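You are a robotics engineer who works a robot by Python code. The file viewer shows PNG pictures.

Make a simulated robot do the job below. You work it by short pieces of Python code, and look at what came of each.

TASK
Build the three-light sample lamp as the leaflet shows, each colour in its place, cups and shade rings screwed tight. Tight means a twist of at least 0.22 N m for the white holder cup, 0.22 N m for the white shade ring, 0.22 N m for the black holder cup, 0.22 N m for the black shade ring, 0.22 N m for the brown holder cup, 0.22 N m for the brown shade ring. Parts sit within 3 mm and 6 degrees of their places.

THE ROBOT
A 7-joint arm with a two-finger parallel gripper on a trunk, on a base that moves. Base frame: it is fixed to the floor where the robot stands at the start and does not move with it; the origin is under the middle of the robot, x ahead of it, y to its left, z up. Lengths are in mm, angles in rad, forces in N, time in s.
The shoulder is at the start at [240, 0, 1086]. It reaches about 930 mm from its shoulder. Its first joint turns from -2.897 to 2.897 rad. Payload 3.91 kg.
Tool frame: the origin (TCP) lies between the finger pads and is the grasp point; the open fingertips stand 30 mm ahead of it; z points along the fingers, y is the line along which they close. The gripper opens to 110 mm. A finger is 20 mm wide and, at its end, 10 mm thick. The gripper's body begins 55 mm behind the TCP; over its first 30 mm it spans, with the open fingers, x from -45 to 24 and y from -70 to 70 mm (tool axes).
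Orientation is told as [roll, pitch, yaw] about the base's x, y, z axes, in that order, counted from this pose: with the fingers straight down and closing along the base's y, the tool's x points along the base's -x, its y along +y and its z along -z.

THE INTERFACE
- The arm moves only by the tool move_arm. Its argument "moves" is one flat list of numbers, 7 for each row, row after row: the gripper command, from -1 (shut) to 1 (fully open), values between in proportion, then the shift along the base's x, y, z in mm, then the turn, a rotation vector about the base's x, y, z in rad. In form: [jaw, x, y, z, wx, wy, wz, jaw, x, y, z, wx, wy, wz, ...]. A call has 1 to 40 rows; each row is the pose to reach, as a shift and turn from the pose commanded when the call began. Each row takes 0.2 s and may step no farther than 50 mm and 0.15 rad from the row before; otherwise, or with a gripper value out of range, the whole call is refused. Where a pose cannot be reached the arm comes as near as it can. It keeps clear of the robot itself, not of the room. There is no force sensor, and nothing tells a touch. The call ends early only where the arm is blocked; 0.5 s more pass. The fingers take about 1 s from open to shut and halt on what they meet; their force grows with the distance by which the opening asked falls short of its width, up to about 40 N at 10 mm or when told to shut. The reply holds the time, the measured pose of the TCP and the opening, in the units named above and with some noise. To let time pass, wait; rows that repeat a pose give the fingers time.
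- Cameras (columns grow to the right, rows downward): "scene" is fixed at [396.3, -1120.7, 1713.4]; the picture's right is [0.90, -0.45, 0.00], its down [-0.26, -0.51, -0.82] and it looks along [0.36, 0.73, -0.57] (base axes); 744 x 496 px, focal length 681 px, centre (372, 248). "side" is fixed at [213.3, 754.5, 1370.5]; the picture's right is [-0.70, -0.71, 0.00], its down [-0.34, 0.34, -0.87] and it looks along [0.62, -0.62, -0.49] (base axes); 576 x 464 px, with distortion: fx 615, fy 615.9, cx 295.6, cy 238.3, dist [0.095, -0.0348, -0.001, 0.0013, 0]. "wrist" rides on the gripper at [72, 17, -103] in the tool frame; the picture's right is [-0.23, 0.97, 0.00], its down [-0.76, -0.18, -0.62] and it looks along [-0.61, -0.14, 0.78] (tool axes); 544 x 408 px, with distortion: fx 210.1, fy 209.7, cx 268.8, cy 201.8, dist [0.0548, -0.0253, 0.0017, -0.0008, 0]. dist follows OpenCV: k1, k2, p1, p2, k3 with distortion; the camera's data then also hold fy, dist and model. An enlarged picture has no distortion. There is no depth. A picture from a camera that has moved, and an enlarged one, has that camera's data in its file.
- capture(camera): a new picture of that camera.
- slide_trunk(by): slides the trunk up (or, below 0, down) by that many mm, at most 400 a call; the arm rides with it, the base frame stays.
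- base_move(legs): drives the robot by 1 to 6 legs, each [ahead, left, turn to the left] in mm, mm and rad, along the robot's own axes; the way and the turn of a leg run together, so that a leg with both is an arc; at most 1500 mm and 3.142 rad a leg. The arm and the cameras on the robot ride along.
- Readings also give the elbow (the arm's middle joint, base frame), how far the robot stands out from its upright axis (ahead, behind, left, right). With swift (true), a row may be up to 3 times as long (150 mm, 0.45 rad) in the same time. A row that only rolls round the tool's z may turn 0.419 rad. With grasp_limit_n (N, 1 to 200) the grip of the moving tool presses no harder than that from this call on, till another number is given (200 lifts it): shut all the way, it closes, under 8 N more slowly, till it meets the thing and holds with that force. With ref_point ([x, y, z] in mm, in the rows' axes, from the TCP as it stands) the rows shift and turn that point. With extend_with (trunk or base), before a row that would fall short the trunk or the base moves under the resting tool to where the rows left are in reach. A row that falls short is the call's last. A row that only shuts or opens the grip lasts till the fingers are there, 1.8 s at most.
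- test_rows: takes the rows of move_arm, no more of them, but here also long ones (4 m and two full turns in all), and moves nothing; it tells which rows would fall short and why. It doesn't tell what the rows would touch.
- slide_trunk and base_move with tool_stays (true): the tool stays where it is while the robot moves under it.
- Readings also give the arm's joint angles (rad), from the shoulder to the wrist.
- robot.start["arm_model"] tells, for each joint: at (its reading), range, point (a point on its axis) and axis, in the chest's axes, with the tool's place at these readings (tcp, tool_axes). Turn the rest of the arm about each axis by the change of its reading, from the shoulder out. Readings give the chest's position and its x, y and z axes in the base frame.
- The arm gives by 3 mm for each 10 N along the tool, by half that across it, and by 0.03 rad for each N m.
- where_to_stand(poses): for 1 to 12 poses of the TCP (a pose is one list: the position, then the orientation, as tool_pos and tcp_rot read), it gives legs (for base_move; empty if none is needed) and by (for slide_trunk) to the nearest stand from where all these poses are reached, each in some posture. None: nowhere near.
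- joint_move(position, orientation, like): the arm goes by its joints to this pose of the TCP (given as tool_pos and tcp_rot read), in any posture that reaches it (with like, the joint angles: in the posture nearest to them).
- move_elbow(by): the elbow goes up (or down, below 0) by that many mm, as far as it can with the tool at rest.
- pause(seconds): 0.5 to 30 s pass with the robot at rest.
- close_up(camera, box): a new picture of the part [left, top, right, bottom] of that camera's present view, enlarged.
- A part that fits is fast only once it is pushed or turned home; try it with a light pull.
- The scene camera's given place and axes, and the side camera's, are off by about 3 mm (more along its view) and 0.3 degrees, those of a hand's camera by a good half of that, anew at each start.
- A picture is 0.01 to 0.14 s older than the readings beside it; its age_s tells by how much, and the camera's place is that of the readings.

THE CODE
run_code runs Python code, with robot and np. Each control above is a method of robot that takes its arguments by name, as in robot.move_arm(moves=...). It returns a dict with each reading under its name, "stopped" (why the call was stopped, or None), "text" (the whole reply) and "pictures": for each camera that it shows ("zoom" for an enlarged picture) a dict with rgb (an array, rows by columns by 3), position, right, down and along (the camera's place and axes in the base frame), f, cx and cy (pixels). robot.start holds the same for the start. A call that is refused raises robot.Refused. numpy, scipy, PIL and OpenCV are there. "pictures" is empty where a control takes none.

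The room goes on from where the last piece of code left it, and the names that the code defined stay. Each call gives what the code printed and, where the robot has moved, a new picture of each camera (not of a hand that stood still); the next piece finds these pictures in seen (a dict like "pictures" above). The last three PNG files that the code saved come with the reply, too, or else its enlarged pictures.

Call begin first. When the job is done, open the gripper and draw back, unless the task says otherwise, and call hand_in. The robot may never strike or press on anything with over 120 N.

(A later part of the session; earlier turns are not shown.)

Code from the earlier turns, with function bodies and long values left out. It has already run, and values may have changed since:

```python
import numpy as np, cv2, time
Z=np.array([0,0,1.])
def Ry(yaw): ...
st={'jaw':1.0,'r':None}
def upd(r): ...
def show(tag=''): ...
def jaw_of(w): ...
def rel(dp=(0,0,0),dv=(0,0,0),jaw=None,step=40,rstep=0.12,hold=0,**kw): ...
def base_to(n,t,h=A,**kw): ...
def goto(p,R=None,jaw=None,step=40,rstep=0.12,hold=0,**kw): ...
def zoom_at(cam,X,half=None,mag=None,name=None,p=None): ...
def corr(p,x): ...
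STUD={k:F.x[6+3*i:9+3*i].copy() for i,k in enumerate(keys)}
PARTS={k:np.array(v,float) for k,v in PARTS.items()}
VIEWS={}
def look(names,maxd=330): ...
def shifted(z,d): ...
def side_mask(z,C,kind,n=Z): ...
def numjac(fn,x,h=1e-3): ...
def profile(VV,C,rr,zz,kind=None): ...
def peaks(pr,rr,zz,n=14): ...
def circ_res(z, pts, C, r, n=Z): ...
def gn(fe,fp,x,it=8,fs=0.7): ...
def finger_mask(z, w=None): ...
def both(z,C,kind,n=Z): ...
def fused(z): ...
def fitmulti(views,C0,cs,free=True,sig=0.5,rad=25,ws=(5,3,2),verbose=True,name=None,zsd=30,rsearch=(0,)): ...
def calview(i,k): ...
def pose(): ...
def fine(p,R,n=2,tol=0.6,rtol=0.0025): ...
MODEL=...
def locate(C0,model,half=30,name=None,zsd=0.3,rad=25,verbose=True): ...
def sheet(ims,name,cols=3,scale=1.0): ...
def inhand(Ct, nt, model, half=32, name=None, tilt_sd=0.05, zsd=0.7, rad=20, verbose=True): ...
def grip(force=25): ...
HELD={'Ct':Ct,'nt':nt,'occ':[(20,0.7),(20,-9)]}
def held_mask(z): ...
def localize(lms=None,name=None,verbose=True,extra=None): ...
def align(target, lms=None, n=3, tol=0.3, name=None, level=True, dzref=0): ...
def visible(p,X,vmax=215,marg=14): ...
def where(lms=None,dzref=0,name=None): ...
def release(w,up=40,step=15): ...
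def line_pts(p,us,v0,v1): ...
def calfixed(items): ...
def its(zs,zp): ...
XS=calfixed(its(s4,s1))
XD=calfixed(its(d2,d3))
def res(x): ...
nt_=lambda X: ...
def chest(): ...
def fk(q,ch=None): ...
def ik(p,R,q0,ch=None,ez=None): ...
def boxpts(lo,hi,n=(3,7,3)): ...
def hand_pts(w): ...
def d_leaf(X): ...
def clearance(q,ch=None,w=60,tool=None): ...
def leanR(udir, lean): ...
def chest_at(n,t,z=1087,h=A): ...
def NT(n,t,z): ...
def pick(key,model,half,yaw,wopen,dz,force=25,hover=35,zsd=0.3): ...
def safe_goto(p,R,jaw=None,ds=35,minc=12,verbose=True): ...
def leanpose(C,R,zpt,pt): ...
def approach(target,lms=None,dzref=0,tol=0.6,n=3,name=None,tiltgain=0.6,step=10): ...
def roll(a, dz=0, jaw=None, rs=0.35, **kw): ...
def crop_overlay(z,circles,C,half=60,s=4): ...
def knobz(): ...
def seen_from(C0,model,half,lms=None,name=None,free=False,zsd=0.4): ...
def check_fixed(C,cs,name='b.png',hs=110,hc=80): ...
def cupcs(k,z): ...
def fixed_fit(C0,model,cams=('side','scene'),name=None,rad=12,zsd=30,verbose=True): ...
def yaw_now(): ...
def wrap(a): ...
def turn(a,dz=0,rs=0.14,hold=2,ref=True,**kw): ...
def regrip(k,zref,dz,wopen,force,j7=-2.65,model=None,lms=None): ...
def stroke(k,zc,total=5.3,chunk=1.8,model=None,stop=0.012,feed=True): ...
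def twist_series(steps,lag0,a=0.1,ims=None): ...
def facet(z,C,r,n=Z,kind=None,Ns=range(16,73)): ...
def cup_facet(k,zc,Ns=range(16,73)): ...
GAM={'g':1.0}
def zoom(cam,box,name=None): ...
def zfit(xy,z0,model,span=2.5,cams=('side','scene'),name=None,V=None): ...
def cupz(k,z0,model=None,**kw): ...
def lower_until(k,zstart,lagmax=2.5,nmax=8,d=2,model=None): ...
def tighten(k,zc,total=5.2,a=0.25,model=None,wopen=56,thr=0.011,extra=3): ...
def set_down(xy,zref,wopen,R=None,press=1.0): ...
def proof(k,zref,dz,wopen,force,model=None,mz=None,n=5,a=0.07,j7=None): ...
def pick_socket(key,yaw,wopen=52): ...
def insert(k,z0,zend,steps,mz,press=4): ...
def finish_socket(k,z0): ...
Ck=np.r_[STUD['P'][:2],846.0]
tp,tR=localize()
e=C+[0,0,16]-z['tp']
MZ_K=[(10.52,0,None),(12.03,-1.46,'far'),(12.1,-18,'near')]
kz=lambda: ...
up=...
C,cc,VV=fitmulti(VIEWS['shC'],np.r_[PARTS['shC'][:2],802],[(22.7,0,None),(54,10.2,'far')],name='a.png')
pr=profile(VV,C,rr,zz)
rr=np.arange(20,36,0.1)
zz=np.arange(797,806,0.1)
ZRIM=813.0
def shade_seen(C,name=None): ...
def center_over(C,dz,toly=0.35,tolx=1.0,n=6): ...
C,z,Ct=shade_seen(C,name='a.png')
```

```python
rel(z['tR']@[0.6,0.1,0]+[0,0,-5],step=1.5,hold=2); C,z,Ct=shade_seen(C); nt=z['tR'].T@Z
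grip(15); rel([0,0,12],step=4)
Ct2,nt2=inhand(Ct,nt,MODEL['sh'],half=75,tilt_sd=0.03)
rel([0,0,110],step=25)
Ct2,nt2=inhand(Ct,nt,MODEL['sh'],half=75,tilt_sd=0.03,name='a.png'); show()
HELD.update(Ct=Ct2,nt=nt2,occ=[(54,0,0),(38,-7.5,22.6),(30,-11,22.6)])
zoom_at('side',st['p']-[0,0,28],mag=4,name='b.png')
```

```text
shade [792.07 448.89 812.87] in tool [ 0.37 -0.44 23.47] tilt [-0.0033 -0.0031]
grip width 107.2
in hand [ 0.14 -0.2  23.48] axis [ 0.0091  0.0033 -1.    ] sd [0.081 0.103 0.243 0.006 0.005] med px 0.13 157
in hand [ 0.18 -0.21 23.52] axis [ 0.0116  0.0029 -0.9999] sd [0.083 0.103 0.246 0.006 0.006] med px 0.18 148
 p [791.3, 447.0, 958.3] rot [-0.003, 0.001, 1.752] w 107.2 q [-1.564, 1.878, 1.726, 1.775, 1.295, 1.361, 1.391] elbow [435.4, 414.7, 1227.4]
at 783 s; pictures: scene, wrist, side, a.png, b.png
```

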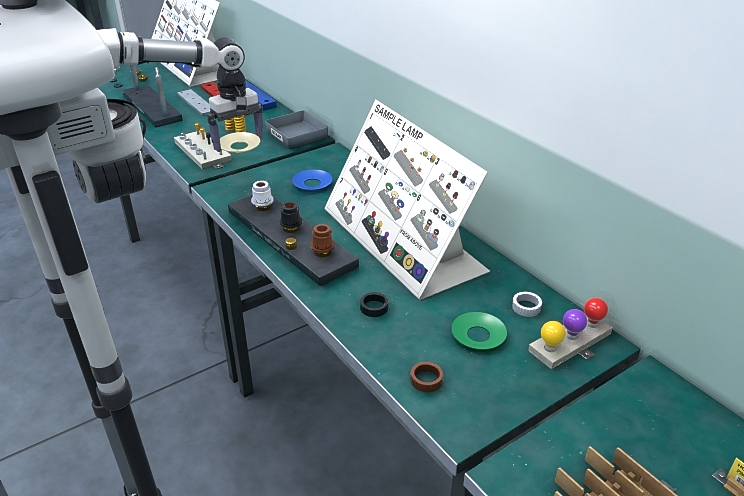

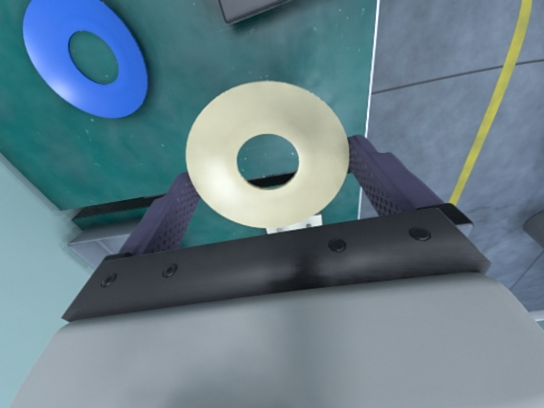

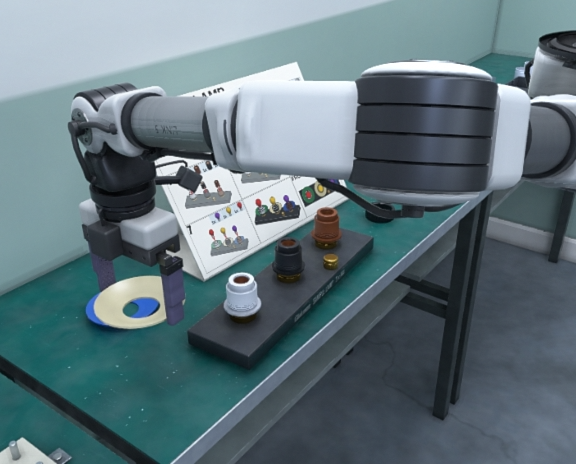

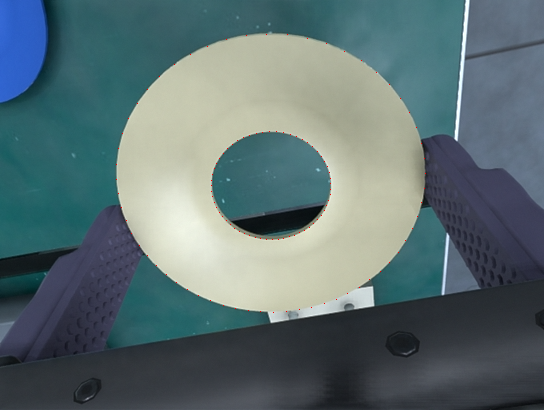

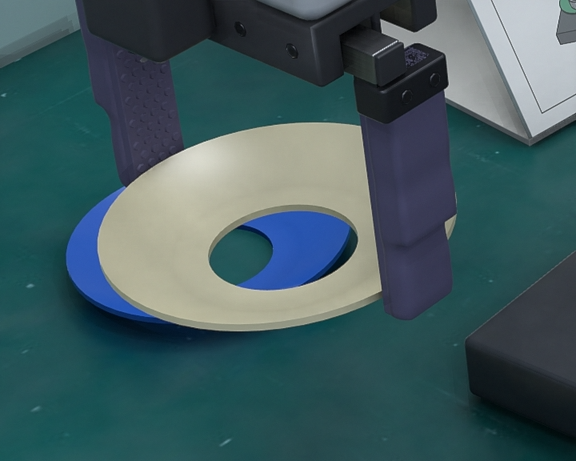

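```python
OCC_SH=[(54,0,50),(53,-2,43),(47,-5,36),(40,-8,30),(33,-11,22.6),(31,-13,22.6)]
HELD.update(nt=np.array([0.006,0.001,-1.]),occ=OCC_SH); GAM['g']=0.7
def shade_to(k,yaw):
    goto(np.r_[STUD[k][:2],958],Ry(yaw),step=30,rstep=0.1); show()
    e=approach(np.r_[STUD[k][:2],897],dzref=-13,tol=1.5,n=1)
    e=approach(np.r_[STUD[k][:2],883.8],dzref=-13,tol=0.5,name='a.png',step=4)
    C=np.r_[STUD[k][:2],883.8-e[2]]
    check_fixed(C+[0,0,3],[(C+[0,0,2],22.65),(C+[0,0,13],53.85),(np.r_[C[:2],891.0],17.9)],hs=205,hc=150) 
    return C[2]+13
def check_fixed(C,cs,name='b.png',hs=110,hc=80):
    zs=corr(zoom_at('side',C,mag=6),XD); zc=corr(zoom_at('scene',C,mag=6),XS)
    s1_,s2_=(3,4) if hs<140 else (2,2)
    a=crop_overlay(zs,cs,C,hs,s1_); b=crop_overlay(zc,cs,C,hc,s2_); sheet([a,b],name,scale=0.8); return zs,zc
zr=shade_to('M',1.8)
```

```text
p [822.2, 167.9, 957.8] rot [-0.001, 0.0, 1.8] w 107.2 q [-1.229, 1.871, 1.602, 2.224, 1.347, 1.367, 0.534] elbow [553.6, 399.9, 1226.3]
loc ['sM'] corr [0.16 1.04 0.49] sd [0.15 0.28 0.51] med px 0.72 | err [ -0.3   -1.85 -25.17] tilt [-0.0063 -0.0006]
loc ['sM'] corr [ 0.56 -0.55 -0.15] sd [0.06 0.18 0.32] med px 0.17 | err [-1.04  0.54  1.92] tilt [-0.0056 -0.0017]
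loc ['sM'] corr [ 0.56 -0.56 -0.12] sd [0.06 0.18 0.32] med px 0.15 | err [ -1.04   0.55 -11.3 ] tilt [-0.0056 -0.0017]
loc ['sM'] corr [ 0.57 -0.36 -0.33] sd [0.06 0.18 0.31] med px 0.1 | err [-0.54  0.43 -0.62] tilt [0.0048 0.0007]
loc ['sM'] corr [ 0.57 -0.42 -0.34] sd [0.06 0.18 0.31] med px 0.12 | err [-0.42  0.21 -0.45] tilt [0.0049 0.0006]
at 788 s; pictures: scene, wrist, side, a.png, b.png
```

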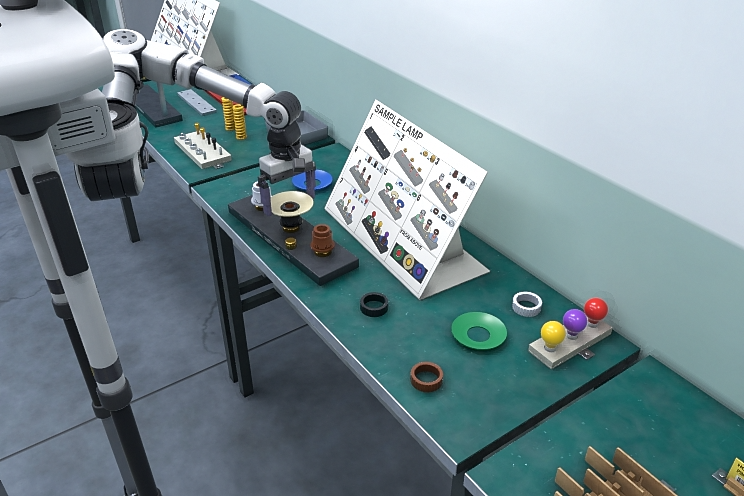

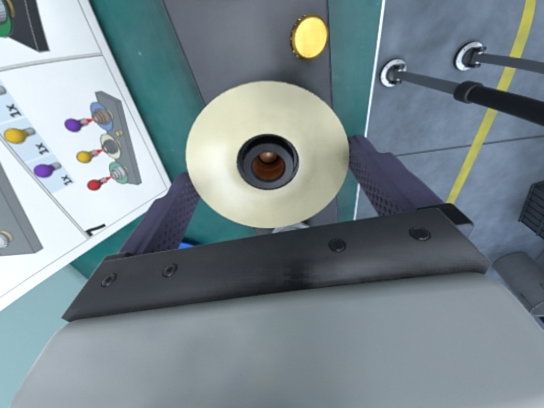

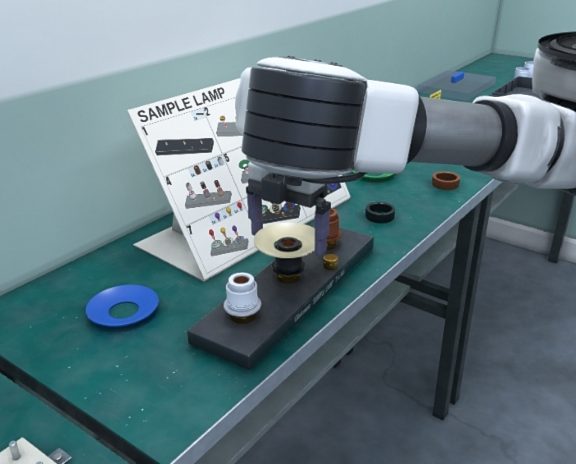

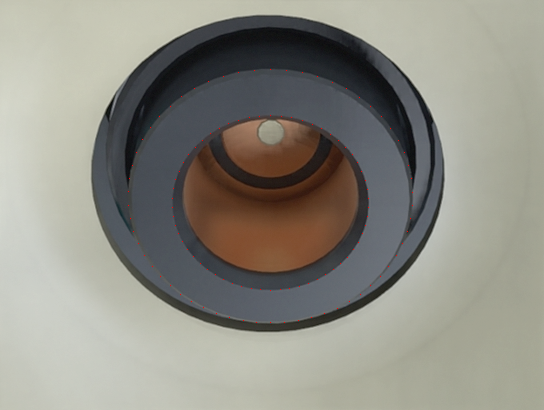

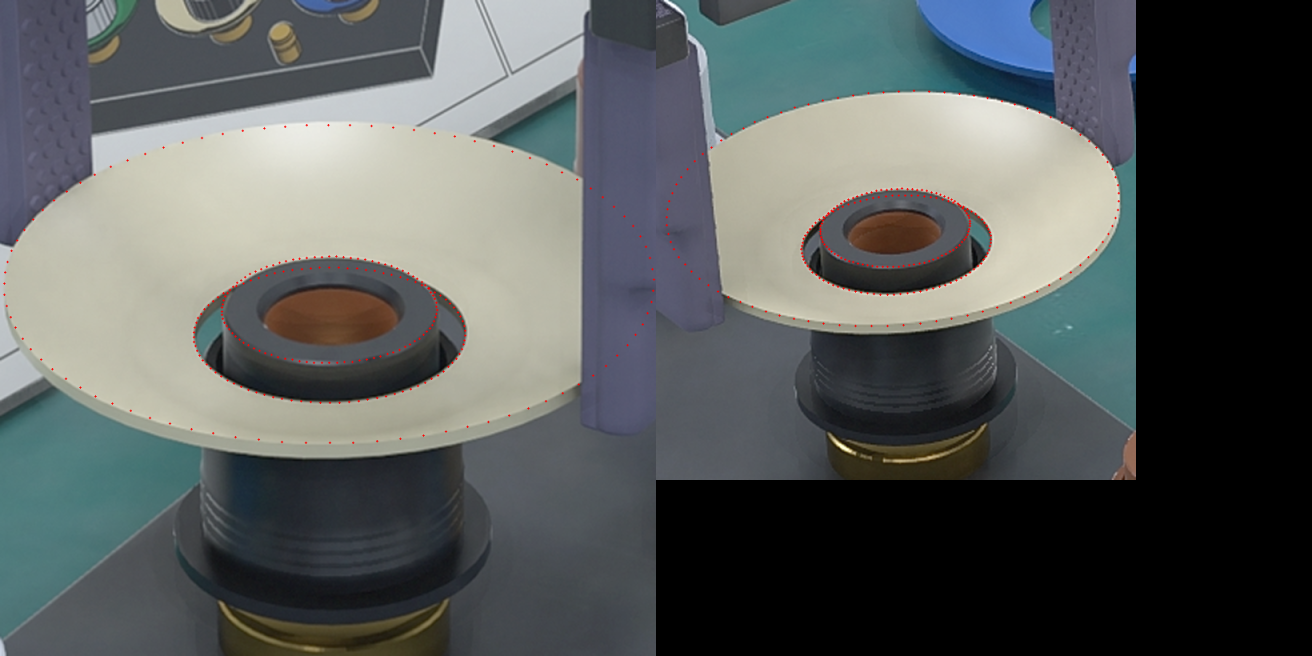

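```python
MZ_SH=[(53.85,0,None),(53.85,-2.6,'near')]
def shade_down(k,zr):
    cmd=zr; tp0=pose()[0]
    for d in (6,8,10,8,2.5,2):
        rel([0,0,-d],step=2,hold=2); cmd-=d; tp=pose()[0]; zt=zr+tp[2]-tp0[2]
        c,n=inhand(HELD['Ct'],HELD['nt'],[(53.85,0,None)],half=75,tilt_sd=0.05,verbose=False,zsd=1.5)
        print('  cmd',round(cmd,1),'tool says',round(zt,1),'fixed',round(zfit(STUD[k][:2],zt,MZ_SH),2),'in hand',np.round(c,1),np.round(n[:2],3))
        if zt-cmd>2.2 or np.linalg.norm(n[:2])>0.06: break
    return cmd,zt
cmd,zt=shade_down('M',zr)
```

```text
cmd 891.2 tool says 889.8 fixed 890.55 in hand [ 0.2 -0.2 23.5] [0.011 0.004]
  cmd 883.2 tool says 882.1 fixed 883.12 in hand [ 0.2 -0.2 23.5] [0.011 0.004]
  cmd 873.2 tool says 872.8 fixed 873.76 in hand [ 0.2 -0.2 23.5] [0.011 0.005]
  cmd 865.2 tool says 865.0 fixed 865.42 in hand [ 0.2 -0.2 23.5] [0.011 0.005]
  cmd 862.7 tool says 862.2 fixed 862.56 in hand [ 0.2 -0.2 23.5] [0.013 0.005]
  cmd 860.7 tool says 862.1 fixed 862.39 in hand [ 0.2 -0.2 23.5] [0.017 0.005]
at 796 s; pictures: scene, wrist, side, 2038_zoom.png, 2040_zoom.png, 2041_zoom.png
```

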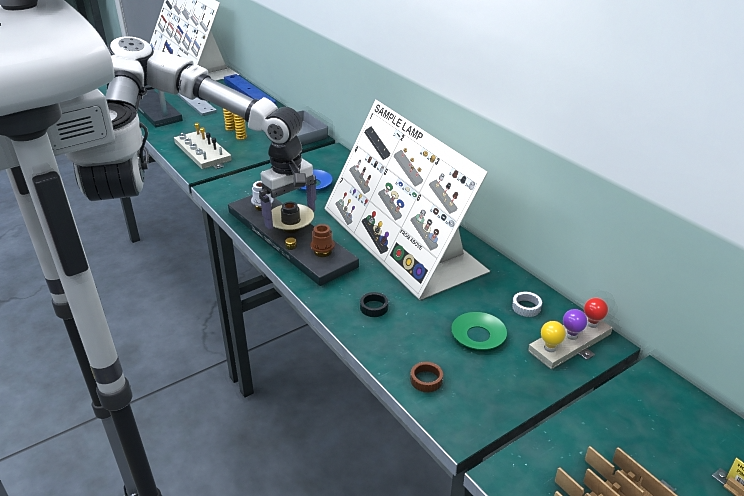

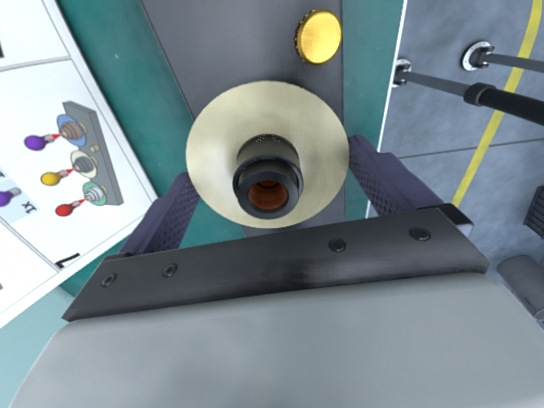

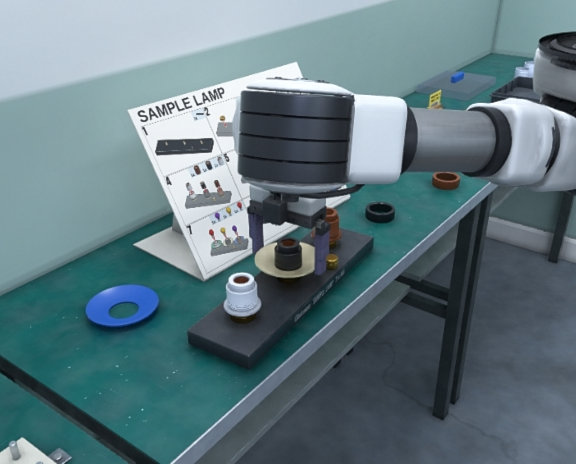

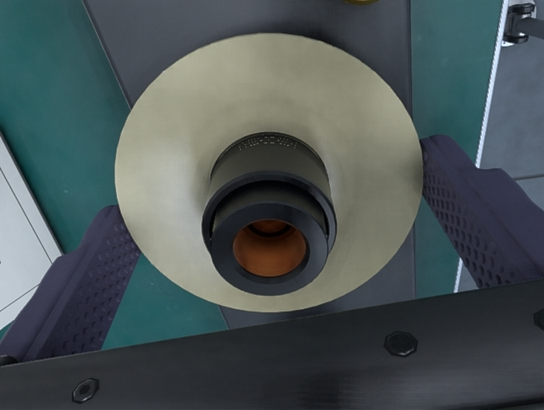

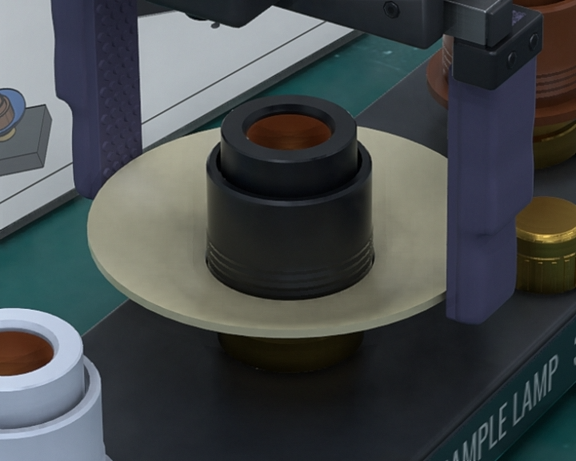

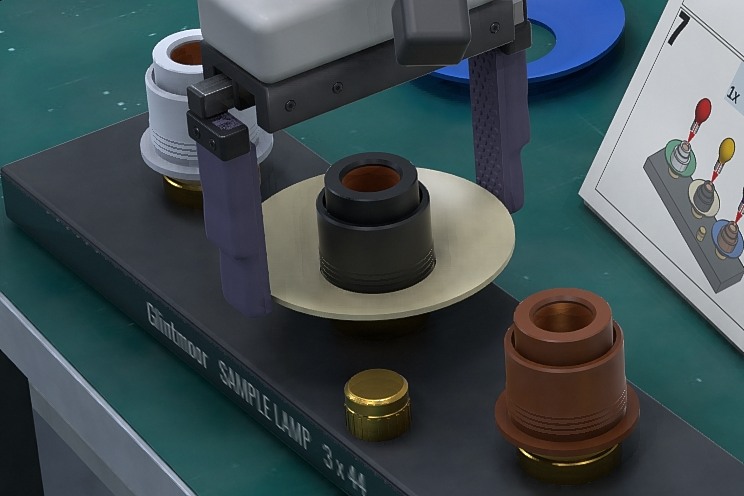

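```python
def shade_release(k):
    rel([0,0,1.2],hold=1); rel(jaw=1.0); upd(robot.pause(seconds=0.6)); HELD.clear(); rel([0,0,12],step=2); rel([0,0,70],step=15)
    print('shade at',round(zfit(STUD[k][:2],862.4,MZ_SH+[(22.65,-11.1,'near')],name='c.png'),2))
def shade_pick(key,yaw):
    C=np.r_[PARTS[key][:2],ZRIM]
    goto(C+[0,0,55],Ry(yaw),jaw=1.0,hold=1,step=25)
    C,z,Ct=center_over(C,32.5,n=8)
    assert abs(Ct[1])<0.6
    rel([0,0,-4],step=1,hold=2); C,z,Ct=shade_seen(C)
    assert Ct[2]<29.6 and abs(Ct[1])<1.3 and abs(C[2]-ZRIM)<1.3
    rel(z['tR']@[0.6*Ct[0],0.5*Ct[1],0]+[0,0,23-Ct[2]],step=1.5,hold=2); C,z,Ct=shade_seen(C); nt=z['tR'].T@Z
    grip(15); rel([0,0,12],step=4); rel([0,0,110],step=25)
    Ct2,nt2=inhand(Ct,nt,MODEL['sh'],half=75,tilt_sd=0.03,name='a.png'); show()
    HELD.update(Ct=Ct2,nt=nt2,occ=OCC_SH)
shade_release('M')
ok=safe_goto(np.r_[PARTS['shB'][:2],960],Ry(1.4),ds=80); assert ok
shade_pick('shB',1.4); print(clearance(st['q'],w=110))
```

```text
shade at 862.38
ok (('body', 93), ('body', 109)) least [49, 109] elbow [ 651.4  300.5 1179.5] q [-1.086  1.742  1.672  1.368  1.381  1.508  1.635]
shade [963.32 388.04 812.63] in tool [-0.18  0.48 53.61] tilt [ 0.0001 -0.0011]
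shade [962.66 387.96 813.24] in tool [-0.18  0.42 33.38] tilt [0.0005 0.0011]
shade [962.93 387.74 813.1 ] in tool [ 0.07 -0.45 32.23] tilt [-0.0001  0.0004]
shade [963.55 388.14 813.56] in tool [-0.39  0.51 33.43] tilt [-0.0001  0.0003]
shade [963.59 387.29 813.25] in tool [ 1.03 -0.19 32.23] tilt [-0.0009  0.0007]
shade [963.01 387.57 812.55] in tool [ 0.16 -0.48 32.11] tilt [0.0002 0.0009]
shade [963.05 388.01 813.16] in tool [-0.28  0.45 32.46] tilt [-0.0005  0.0004]
shade [963.01 387.96 813.24] in tool [-0.24  0.44 32.27] tilt [-0.0005  0.0003]
shade [963.   387.02 812.76] in tool [ 0.06 -0.36 28.71] tilt [0.0001 0.0005]
shade [963.88 387.44 813.03] in tool [-0.12 -0.22 22.95] tilt [0.0004 0.0007]
grip width 107.3
in hand [-0.08 -0.23 23.13] axis [ 0.0099  0.0015 -1.    ] sd [0.084 0.106 0.244 0.006 0.006] med px 0.14 157
 p [964.0, 387.4, 957.2] rot [0.001, -0.001, 1.407] w 107.3 q [-1.087, 1.744, 1.677, 1.375, 1.382, 1.503, 1.621] elbow [600.5, 392.9, 1177.3]
(('body', 93), ('body', 109))
at 822 s; pictures: scene, wrist, side, c.png, a.png
```

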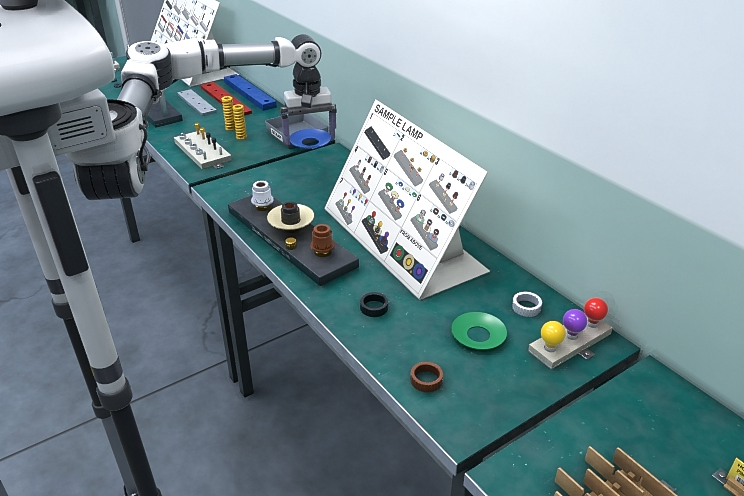

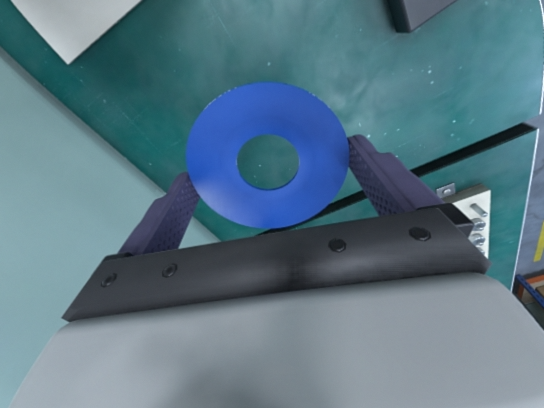

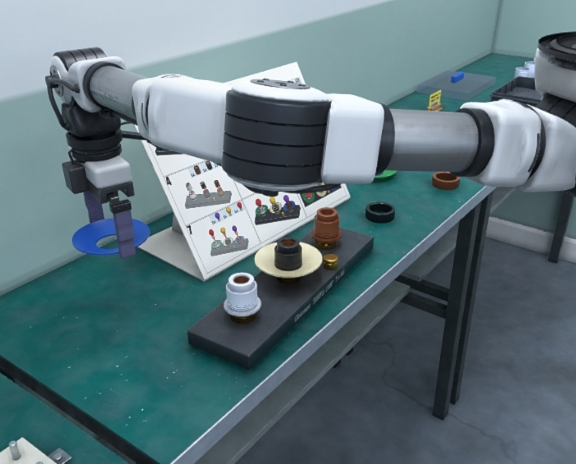

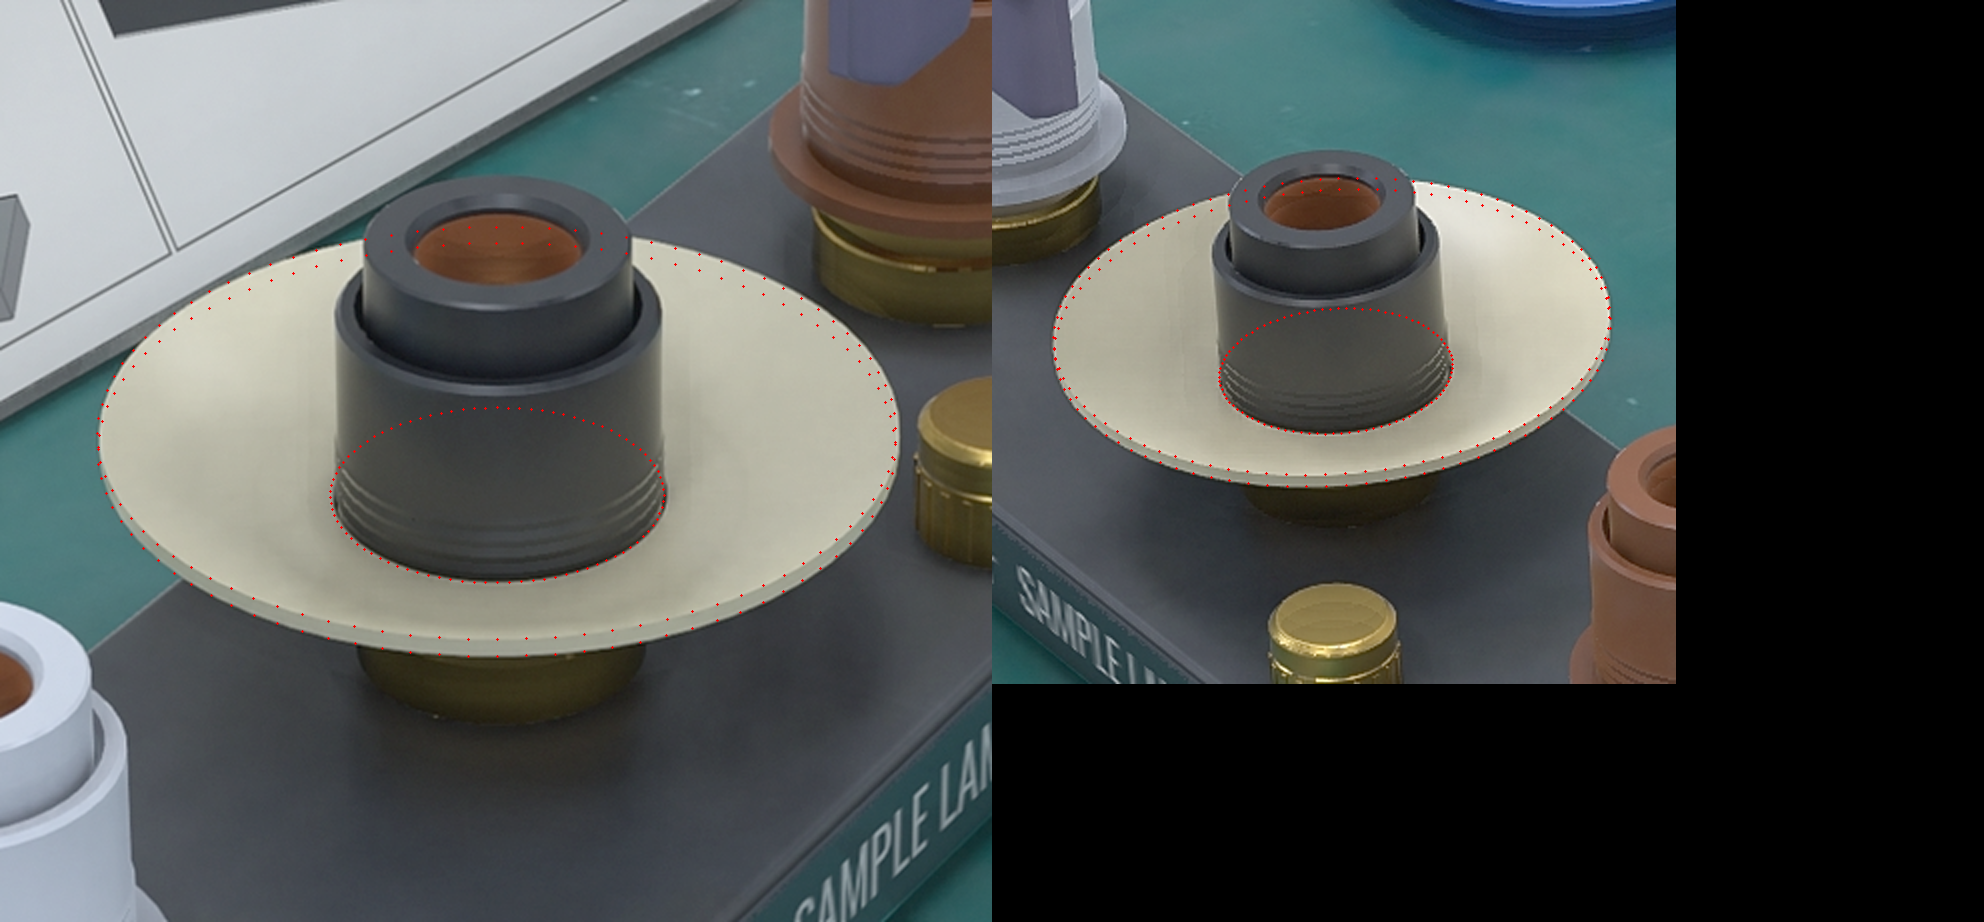

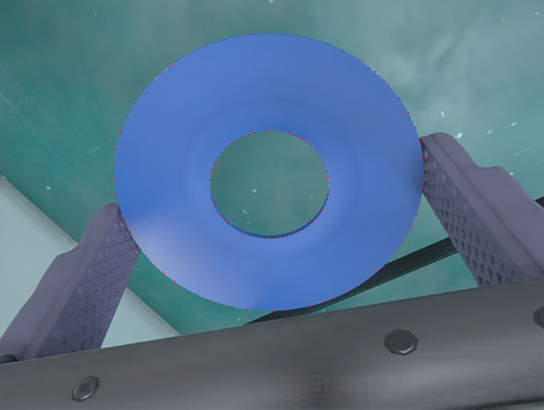

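```python
HELD['nt']=np.array([0.006,0.001,-1.])
ok=safe_goto(NT(850,230,960),Ry(1.8),ds=80); assert ok
upd(robot.move_elbow(by=50))
zr=shade_to('R',1.8); print(clearance(st['q'],w=110))
```

```text
ok (('fing', 156), ('body', 271)) least [110, 164] elbow [ 510.6  349.3 1213. ] q [-1.513  1.829  1.628  1.984  1.354  1.415  1.054]
 p [849.4, 45.4, 957.4] rot [-0.006, 0.0, 1.796] w 107.3 q [-0.881, 1.883, 1.621, 2.18, 1.346, 1.351, 0.239] elbow [659.5, 346.0, 1237.1]
loc ['sR'] corr [ 1.45 -0.09  0.25] sd [0.08 0.24 0.44] med px 0.32 | err [  0.37   0.11 -24.57] tilt [-0.0064  0.006 ]
loc ['sR'] corr [0.74 0.32 0.09] sd [0.06 0.17 0.31] med px 0.24 | err [-0.03  0.17 -0.36] tilt [0.0011 0.0008]
loc ['sR'] corr [0.74 0.31 0.1 ] sd [0.06 0.17 0.31] med px 0.22 | err [ -0.03   0.17 -13.57] tilt [0.0011 0.0008]
loc ['sR'] corr [1.08 0.6  0.24] sd [0.06 0.18 0.29] med px 0.13 | err [-0.1  -0.17  0.89] tilt [0.0019 0.0014]
(('fing', 77), ('fing', 276))
at 831 s; pictures: scene, wrist, side, a.png, b.png
```

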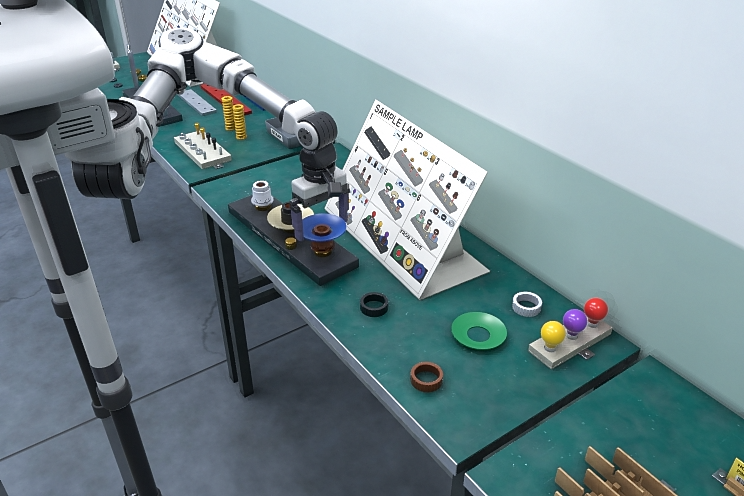

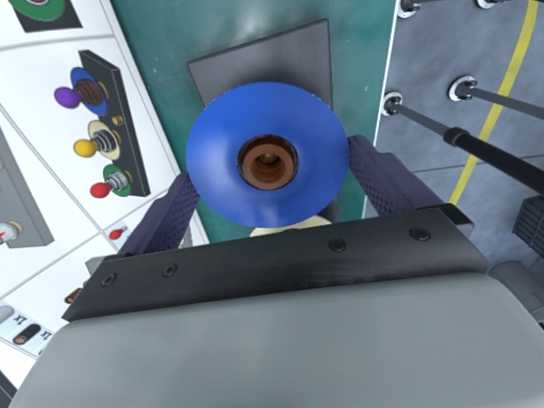

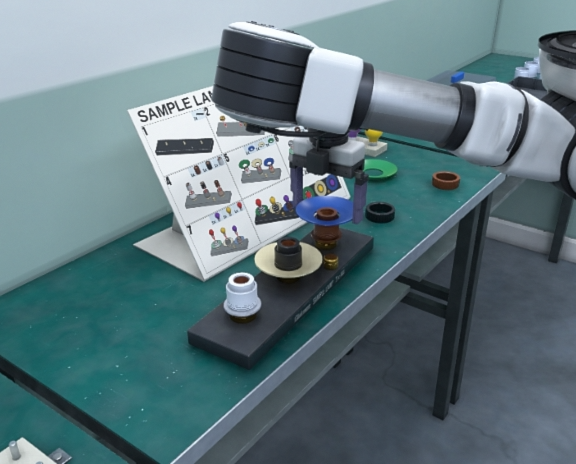

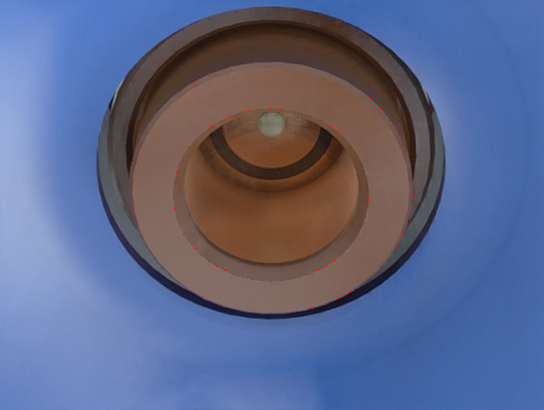

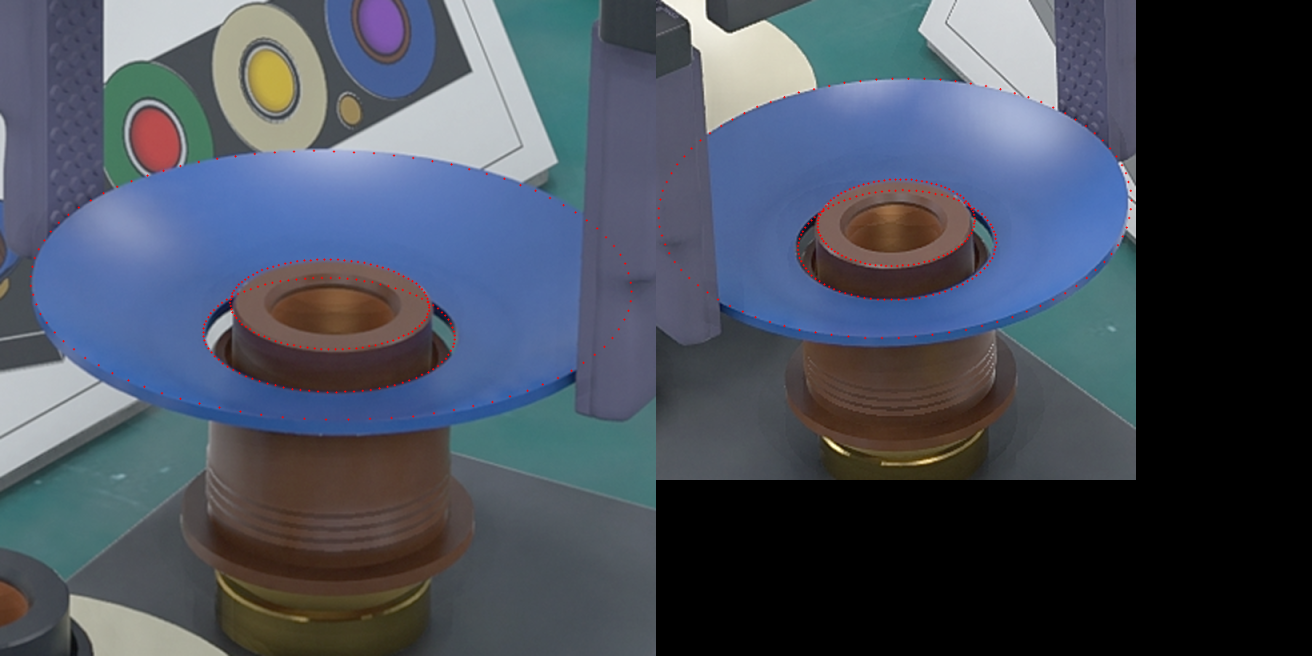

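```python
def shade_release(k):
    rel([0,0,1.2],hold=1); rel(jaw=1.0); upd(robot.pause(seconds=0.6)); HELD.clear(); rel([0,0,12],step=2); rel([0,0,70],step=15)
    print('shade at',round(zfit(STUD[k][:2],862.4,MZ_SH+[(22.65,-11.1,'near')]),2))
cmd,zt=shade_down('R',zr)
assert abs(zt-862.4)<1.5
shade_release('R')
goto(NT(830,-100,985),Ry(1.6)); base_to(240,-200); show()
ok=safe_goto(np.r_[PARTS['shG'][:2],960],Ry(1.6),ds=80); assert ok
shade_pick('shG',1.6); print(clearance(st['q'],w=110))
```

```text
cmd 889.9 tool says 891.0 fixed 890.28 in hand [ 0.  -0.2 23.2] [0.01  0.004]
  cmd 881.9 tool says 881.5 fixed 882.44 in hand [-0.  -0.2 23.2] [0.011 0.004]
  cmd 871.9 tool says 872.9 fixed 872.36 in hand [ 0.  -0.2 23.2] [0.012 0.004]
  cmd 863.9 tool says 864.0 fixed 863.59 in hand [ 0.  -0.2 23.2] [0.012 0.004]
  cmd 861.4 tool says 862.8 fixed 862.46 in hand [ 0.  -0.2 23.2] [0.018 0.004]
  cmd 859.4 tool says 862.8 fixed 862.45 in hand [ 0.  -0.2 23.2] [0.019 0.004]
shade at 862.5
base [260.9, -157.6, 0.161]
 p [882.8, -171.9, 983.3] rot [0.002, -0.005, 1.606] w 109.9 q [-0.841, 1.89, 1.552, 2.201, 1.3, 1.405, 0.354] elbow [715.4, 141.4, 1240.3]
ok (('box', 111), ('fing', 155)) least [68, 155] elbow [ 826.7 -130.8 1204.2] q [-0.269  1.796  1.705  1.552  1.344  1.447  0.449]
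shade [1031.32 -313.11  813.41] in tool [-0.19 -0.04 54.16] tilt [0.002  0.0011]
shade [1031.36 -313.04  812.9 ] in tool [ 0.14 -0.84 32.55] tilt [0.0026 0.0012]
shade [1031.59 -314.22  813.05] in tool [-0.53  0.45 32.93] tilt [0.0029 0.001 ]
shade [1031.09 -313.24  813.4 ] in tool [ 0.85  0.04 32.99] tilt [0.0029 0.0012]
shade [1031.7  -313.27  813.14] in tool [ 0.83  0.14 29.22] tilt [ 0.0029 -0.0003]
shade [1031.95 -313.32  813.24] in tool [-0.44  0.48 22.23] tilt [0.0025 0.0015]
grip width 106.0
in hand [-0.4  -0.18 22.48] axis [ 0.0104  0.0085 -0.9999] sd [0.089 0.112 0.267 0.007 0.006] med px 0.25 150
 p [1032.2, -314.5, 957.0] rot [0.001, 0.006, 1.605] w 106.0 q [-0.269, 1.789, 1.707, 1.55, 1.346, 1.436, 0.443] elbow [837.6, -12.7, 1200.7]
(('box', 111), ('fing', 154))
at 863 s; pictures: scene, wrist, side, a.png
```

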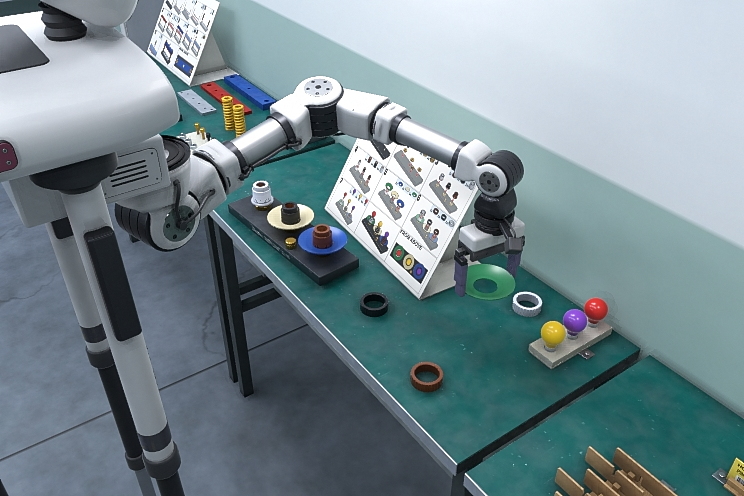

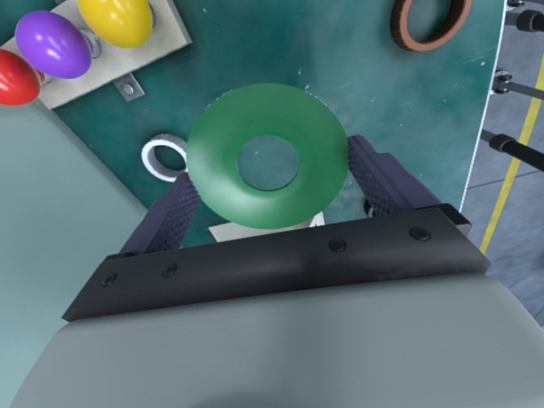

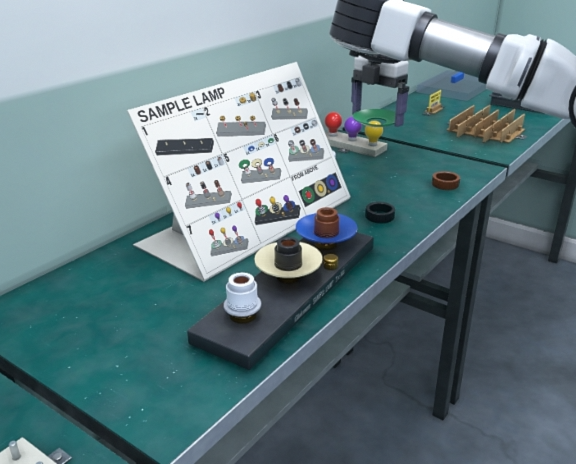

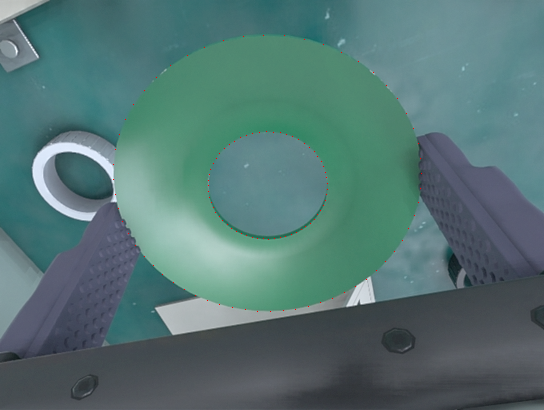

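```python
upd(robot.pause(seconds=0.5)); show(); print(HELD.get('Ct'),HELD.get('nt'))
assert abs(st['w']-107)<2.5 and np.linalg.norm(st['p']-[1032,-314,957])<5
Ct2,nt2=inhand(HELD['Ct'],np.array([0.006,0.002,-1.]),MODEL['sh'],half=75,tilt_sd=0.03)
HELD.update(Ct=Ct2,nt=np.array([0.006,0.003,-1.]))
ok=safe_goto(NT(850,-330,960),Ry(1.8),ds=80); assert ok
zr=shade_to('L',1.8); print(clearance(st['q'],w=110))
```

```text
 p [1032.3, -314.6, 956.7] rot [0.001, 0.006, 1.605] w 106.0 q [-0.269, 1.789, 1.709, 1.55, 1.346, 1.436, 0.443] elbow [837.6, -12.7, 1200.7]
[-0.3963 -0.1805 22.4755] [ 0.0104  0.0085 -0.9999]
in hand [-0.42 -0.17 22.53] axis [ 0.0111  0.0094 -0.9999] sd [0.089 0.113 0.267 0.007 0.006] med px 0.24 145
ok (('fing', 89), ('j6', 278)) least [71, 197] elbow [ 750.    12.6 1236.4] q [-0.737  1.887  1.627  2.175  1.335  1.351  0.099]
 p [792.0, 287.5, 957.8] rot [0.001, 0.0, 1.795] w 106.0 q [-1.689, 1.775, 1.646, 1.785, 1.386, 1.456, 1.429] elbow [439.2, 226.0, 1198.8]
loc ['sL'] corr [ 0.44 -0.76 -0.44] sd [0.08 0.24 0.43] med px 0.16 | err [  0.15   0.66 -24.89] tilt [-0.0061  0.0001]
loc ['sL'] corr [ 0.01 -0.65  0.21] sd [0.06 0.17 0.31] med px 0.16 | err [-0.97  0.05  0.34] tilt [-0.0073  0.0004]
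loc ['sL'] corr [ 0.01 -0.65  0.21] sd [0.06 0.17 0.31] med px 0.17 | err [ -0.97   0.06 -12.87] tilt [-0.0073  0.0004]
loc ['sL'] corr [-0.01 -0.76  0.07] sd [0.05 0.17 0.28] med px 0.18 | err [-0.49 -0.59  0.02] tilt [-0.0063  0.0005]
loc ['sL'] corr [ 0.41  0.15 -0.1 ] sd [0.05 0.18 0.28] med px 0.14 | err [-0.1   0.45 -0.01] tilt [-0.0064  0.0007]
(('fing', 118), ('fing', 294))
at 875 s; pictures: scene, wrist, side, a.png, b.png
```

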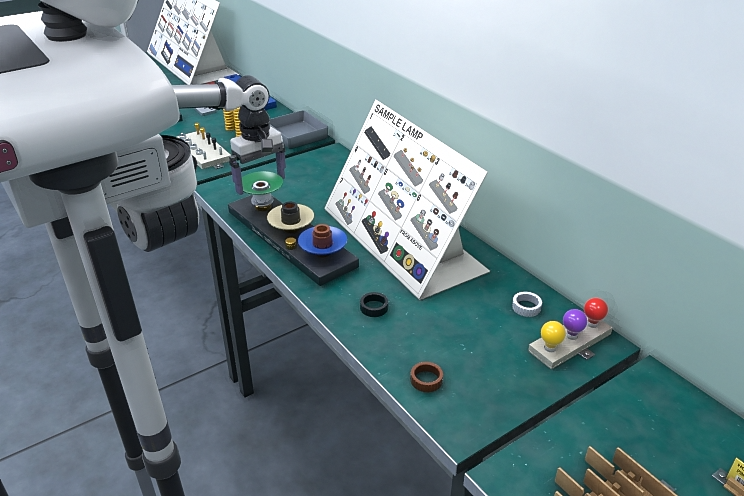

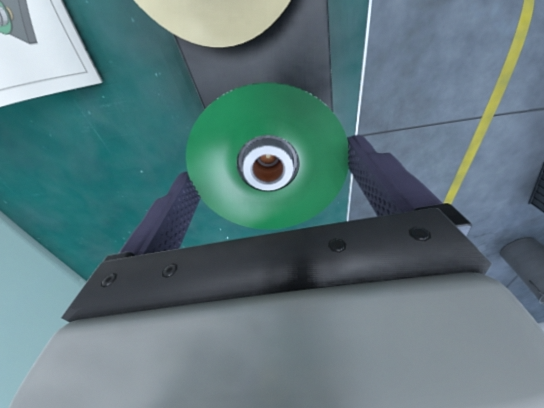

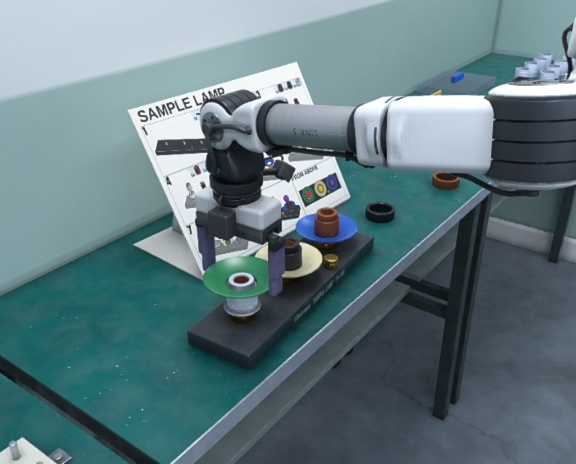

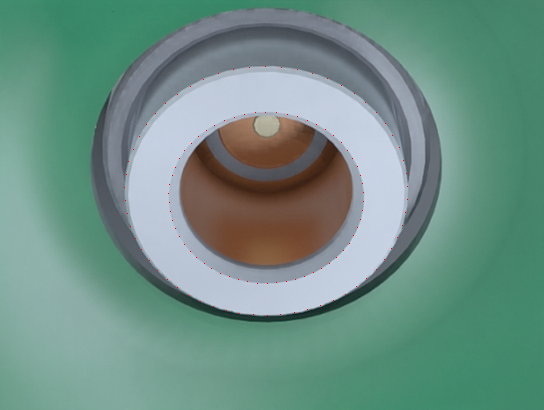

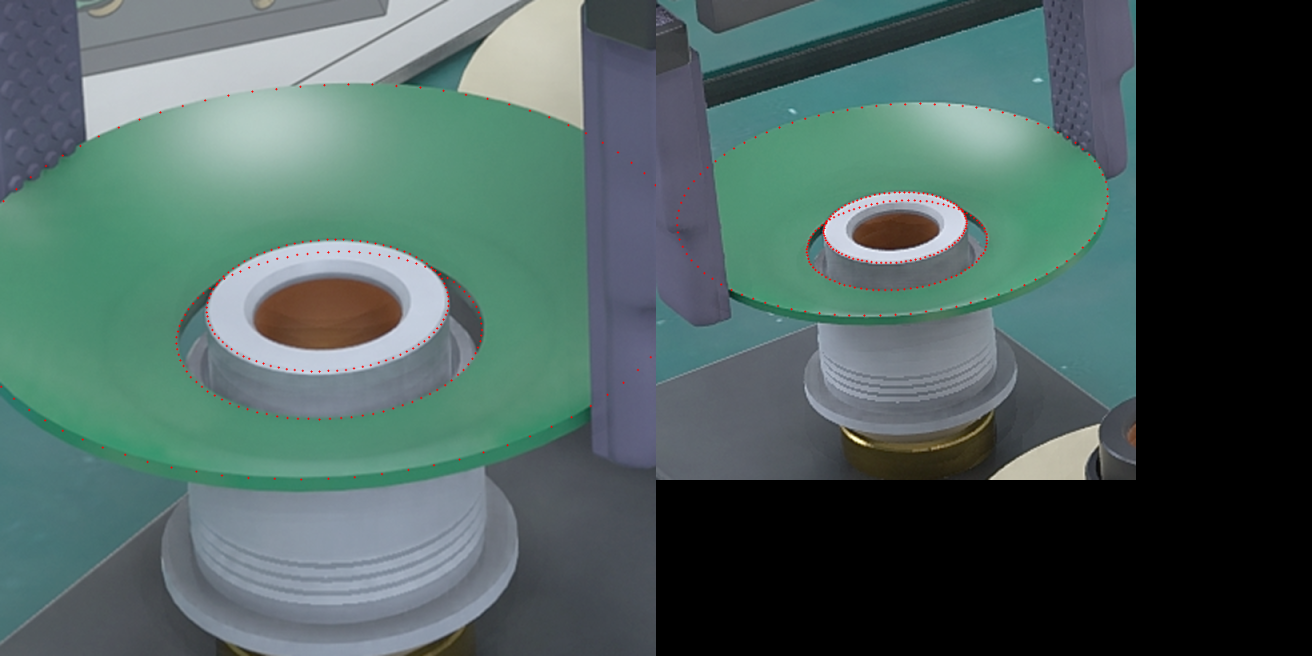

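```python
cmd,zt=shade_down('L',zr)
assert abs(zt-862.4)<1.5
shade_release('L')
GAM['g']=1; zoom('side',[195,195,375,340],'b.png'); GAM['g']=0.6
goto(NT(830,0,985),Ry(2.6),rstep=0.14); base_to(190,-120); show()
_=fitmulti(VIEWS['rBk'],PARTS['rBk'],[(23.5,0,None),(22.55,-1,'far'),(28.6,0,'far'),(28.8,-19.8,'near')],ws=(3,2,1.5))
MODEL['r']=[(23.5,0,None),(22.55,-1,'far')]
goto(PARTS['rBk']+[0,0,150],Ry(3.4),rstep=0.14,jaw=jaw_of(72)); goto(PARTS['rBk']+[0,0,70],Ry(3.4),hold=1); show()
C,z=locate(PARTS['rBk'],MODEL['r'],half=42,name='a.png')
```

```text
cmd 890.8 tool says 891.2 fixed 891.59 in hand [-0.4 -0.2 22.7] [0.012 0.007]
  cmd 882.8 tool says 884.0 fixed 883.6 in hand [-0.4 -0.2 22.6] [0.011 0.008]
  cmd 872.8 tool says 873.6 fixed 873.66 in hand [-0.4 -0.1 22.6] [0.011 0.007]
  cmd 864.8 tool says 866.0 fixed 865.41 in hand [-0.4 -0.1 22.6] [0.01  0.009]
  cmd 862.3 tool says 862.9 fixed 862.65 in hand [-0.4 -0.1 22.5] [0.008 0.009]
  cmd 860.3 tool says 862.7 fixed 862.27 in hand [-0.4 -0.1 22.5] [0.009 0.01 ]
shade at 862.22
base [214.3, -99.2, 0.167]
 p [764.1, 188.4, 985.7] rot [-0.001, 0.003, 2.605] w 109.9 q [-1.588, 1.881, 1.55, 2.138, 1.299, 1.421, 0.168] elbow [416.7, 283.3, 1233.5]
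C [ 882.19 -149.37  819.9 ] sd [0.25 0.22 0.54] circles [(23.55, 819.9), (22.52, 818.98), (28.15, 820.63), (28.79, 800.22)] offs [1.2 0.8 1.  0.9 0.4 1.1] med px 0.18 n 743
 p [882.4, -150.5, 890.4] rot [0.002, -0.006, -2.883] w 73.7 q [-0.597, 1.791, 1.796, 1.997, 1.45, 1.276, -1.452] elbow [725.6, 159.4, 1196.4]
seen at [ 882.1  -149.26  820.01] from tool [ -1.22   1.82 -70.22]
at 896 s; pictures: scene, wrist, side, b.png, a.png
```

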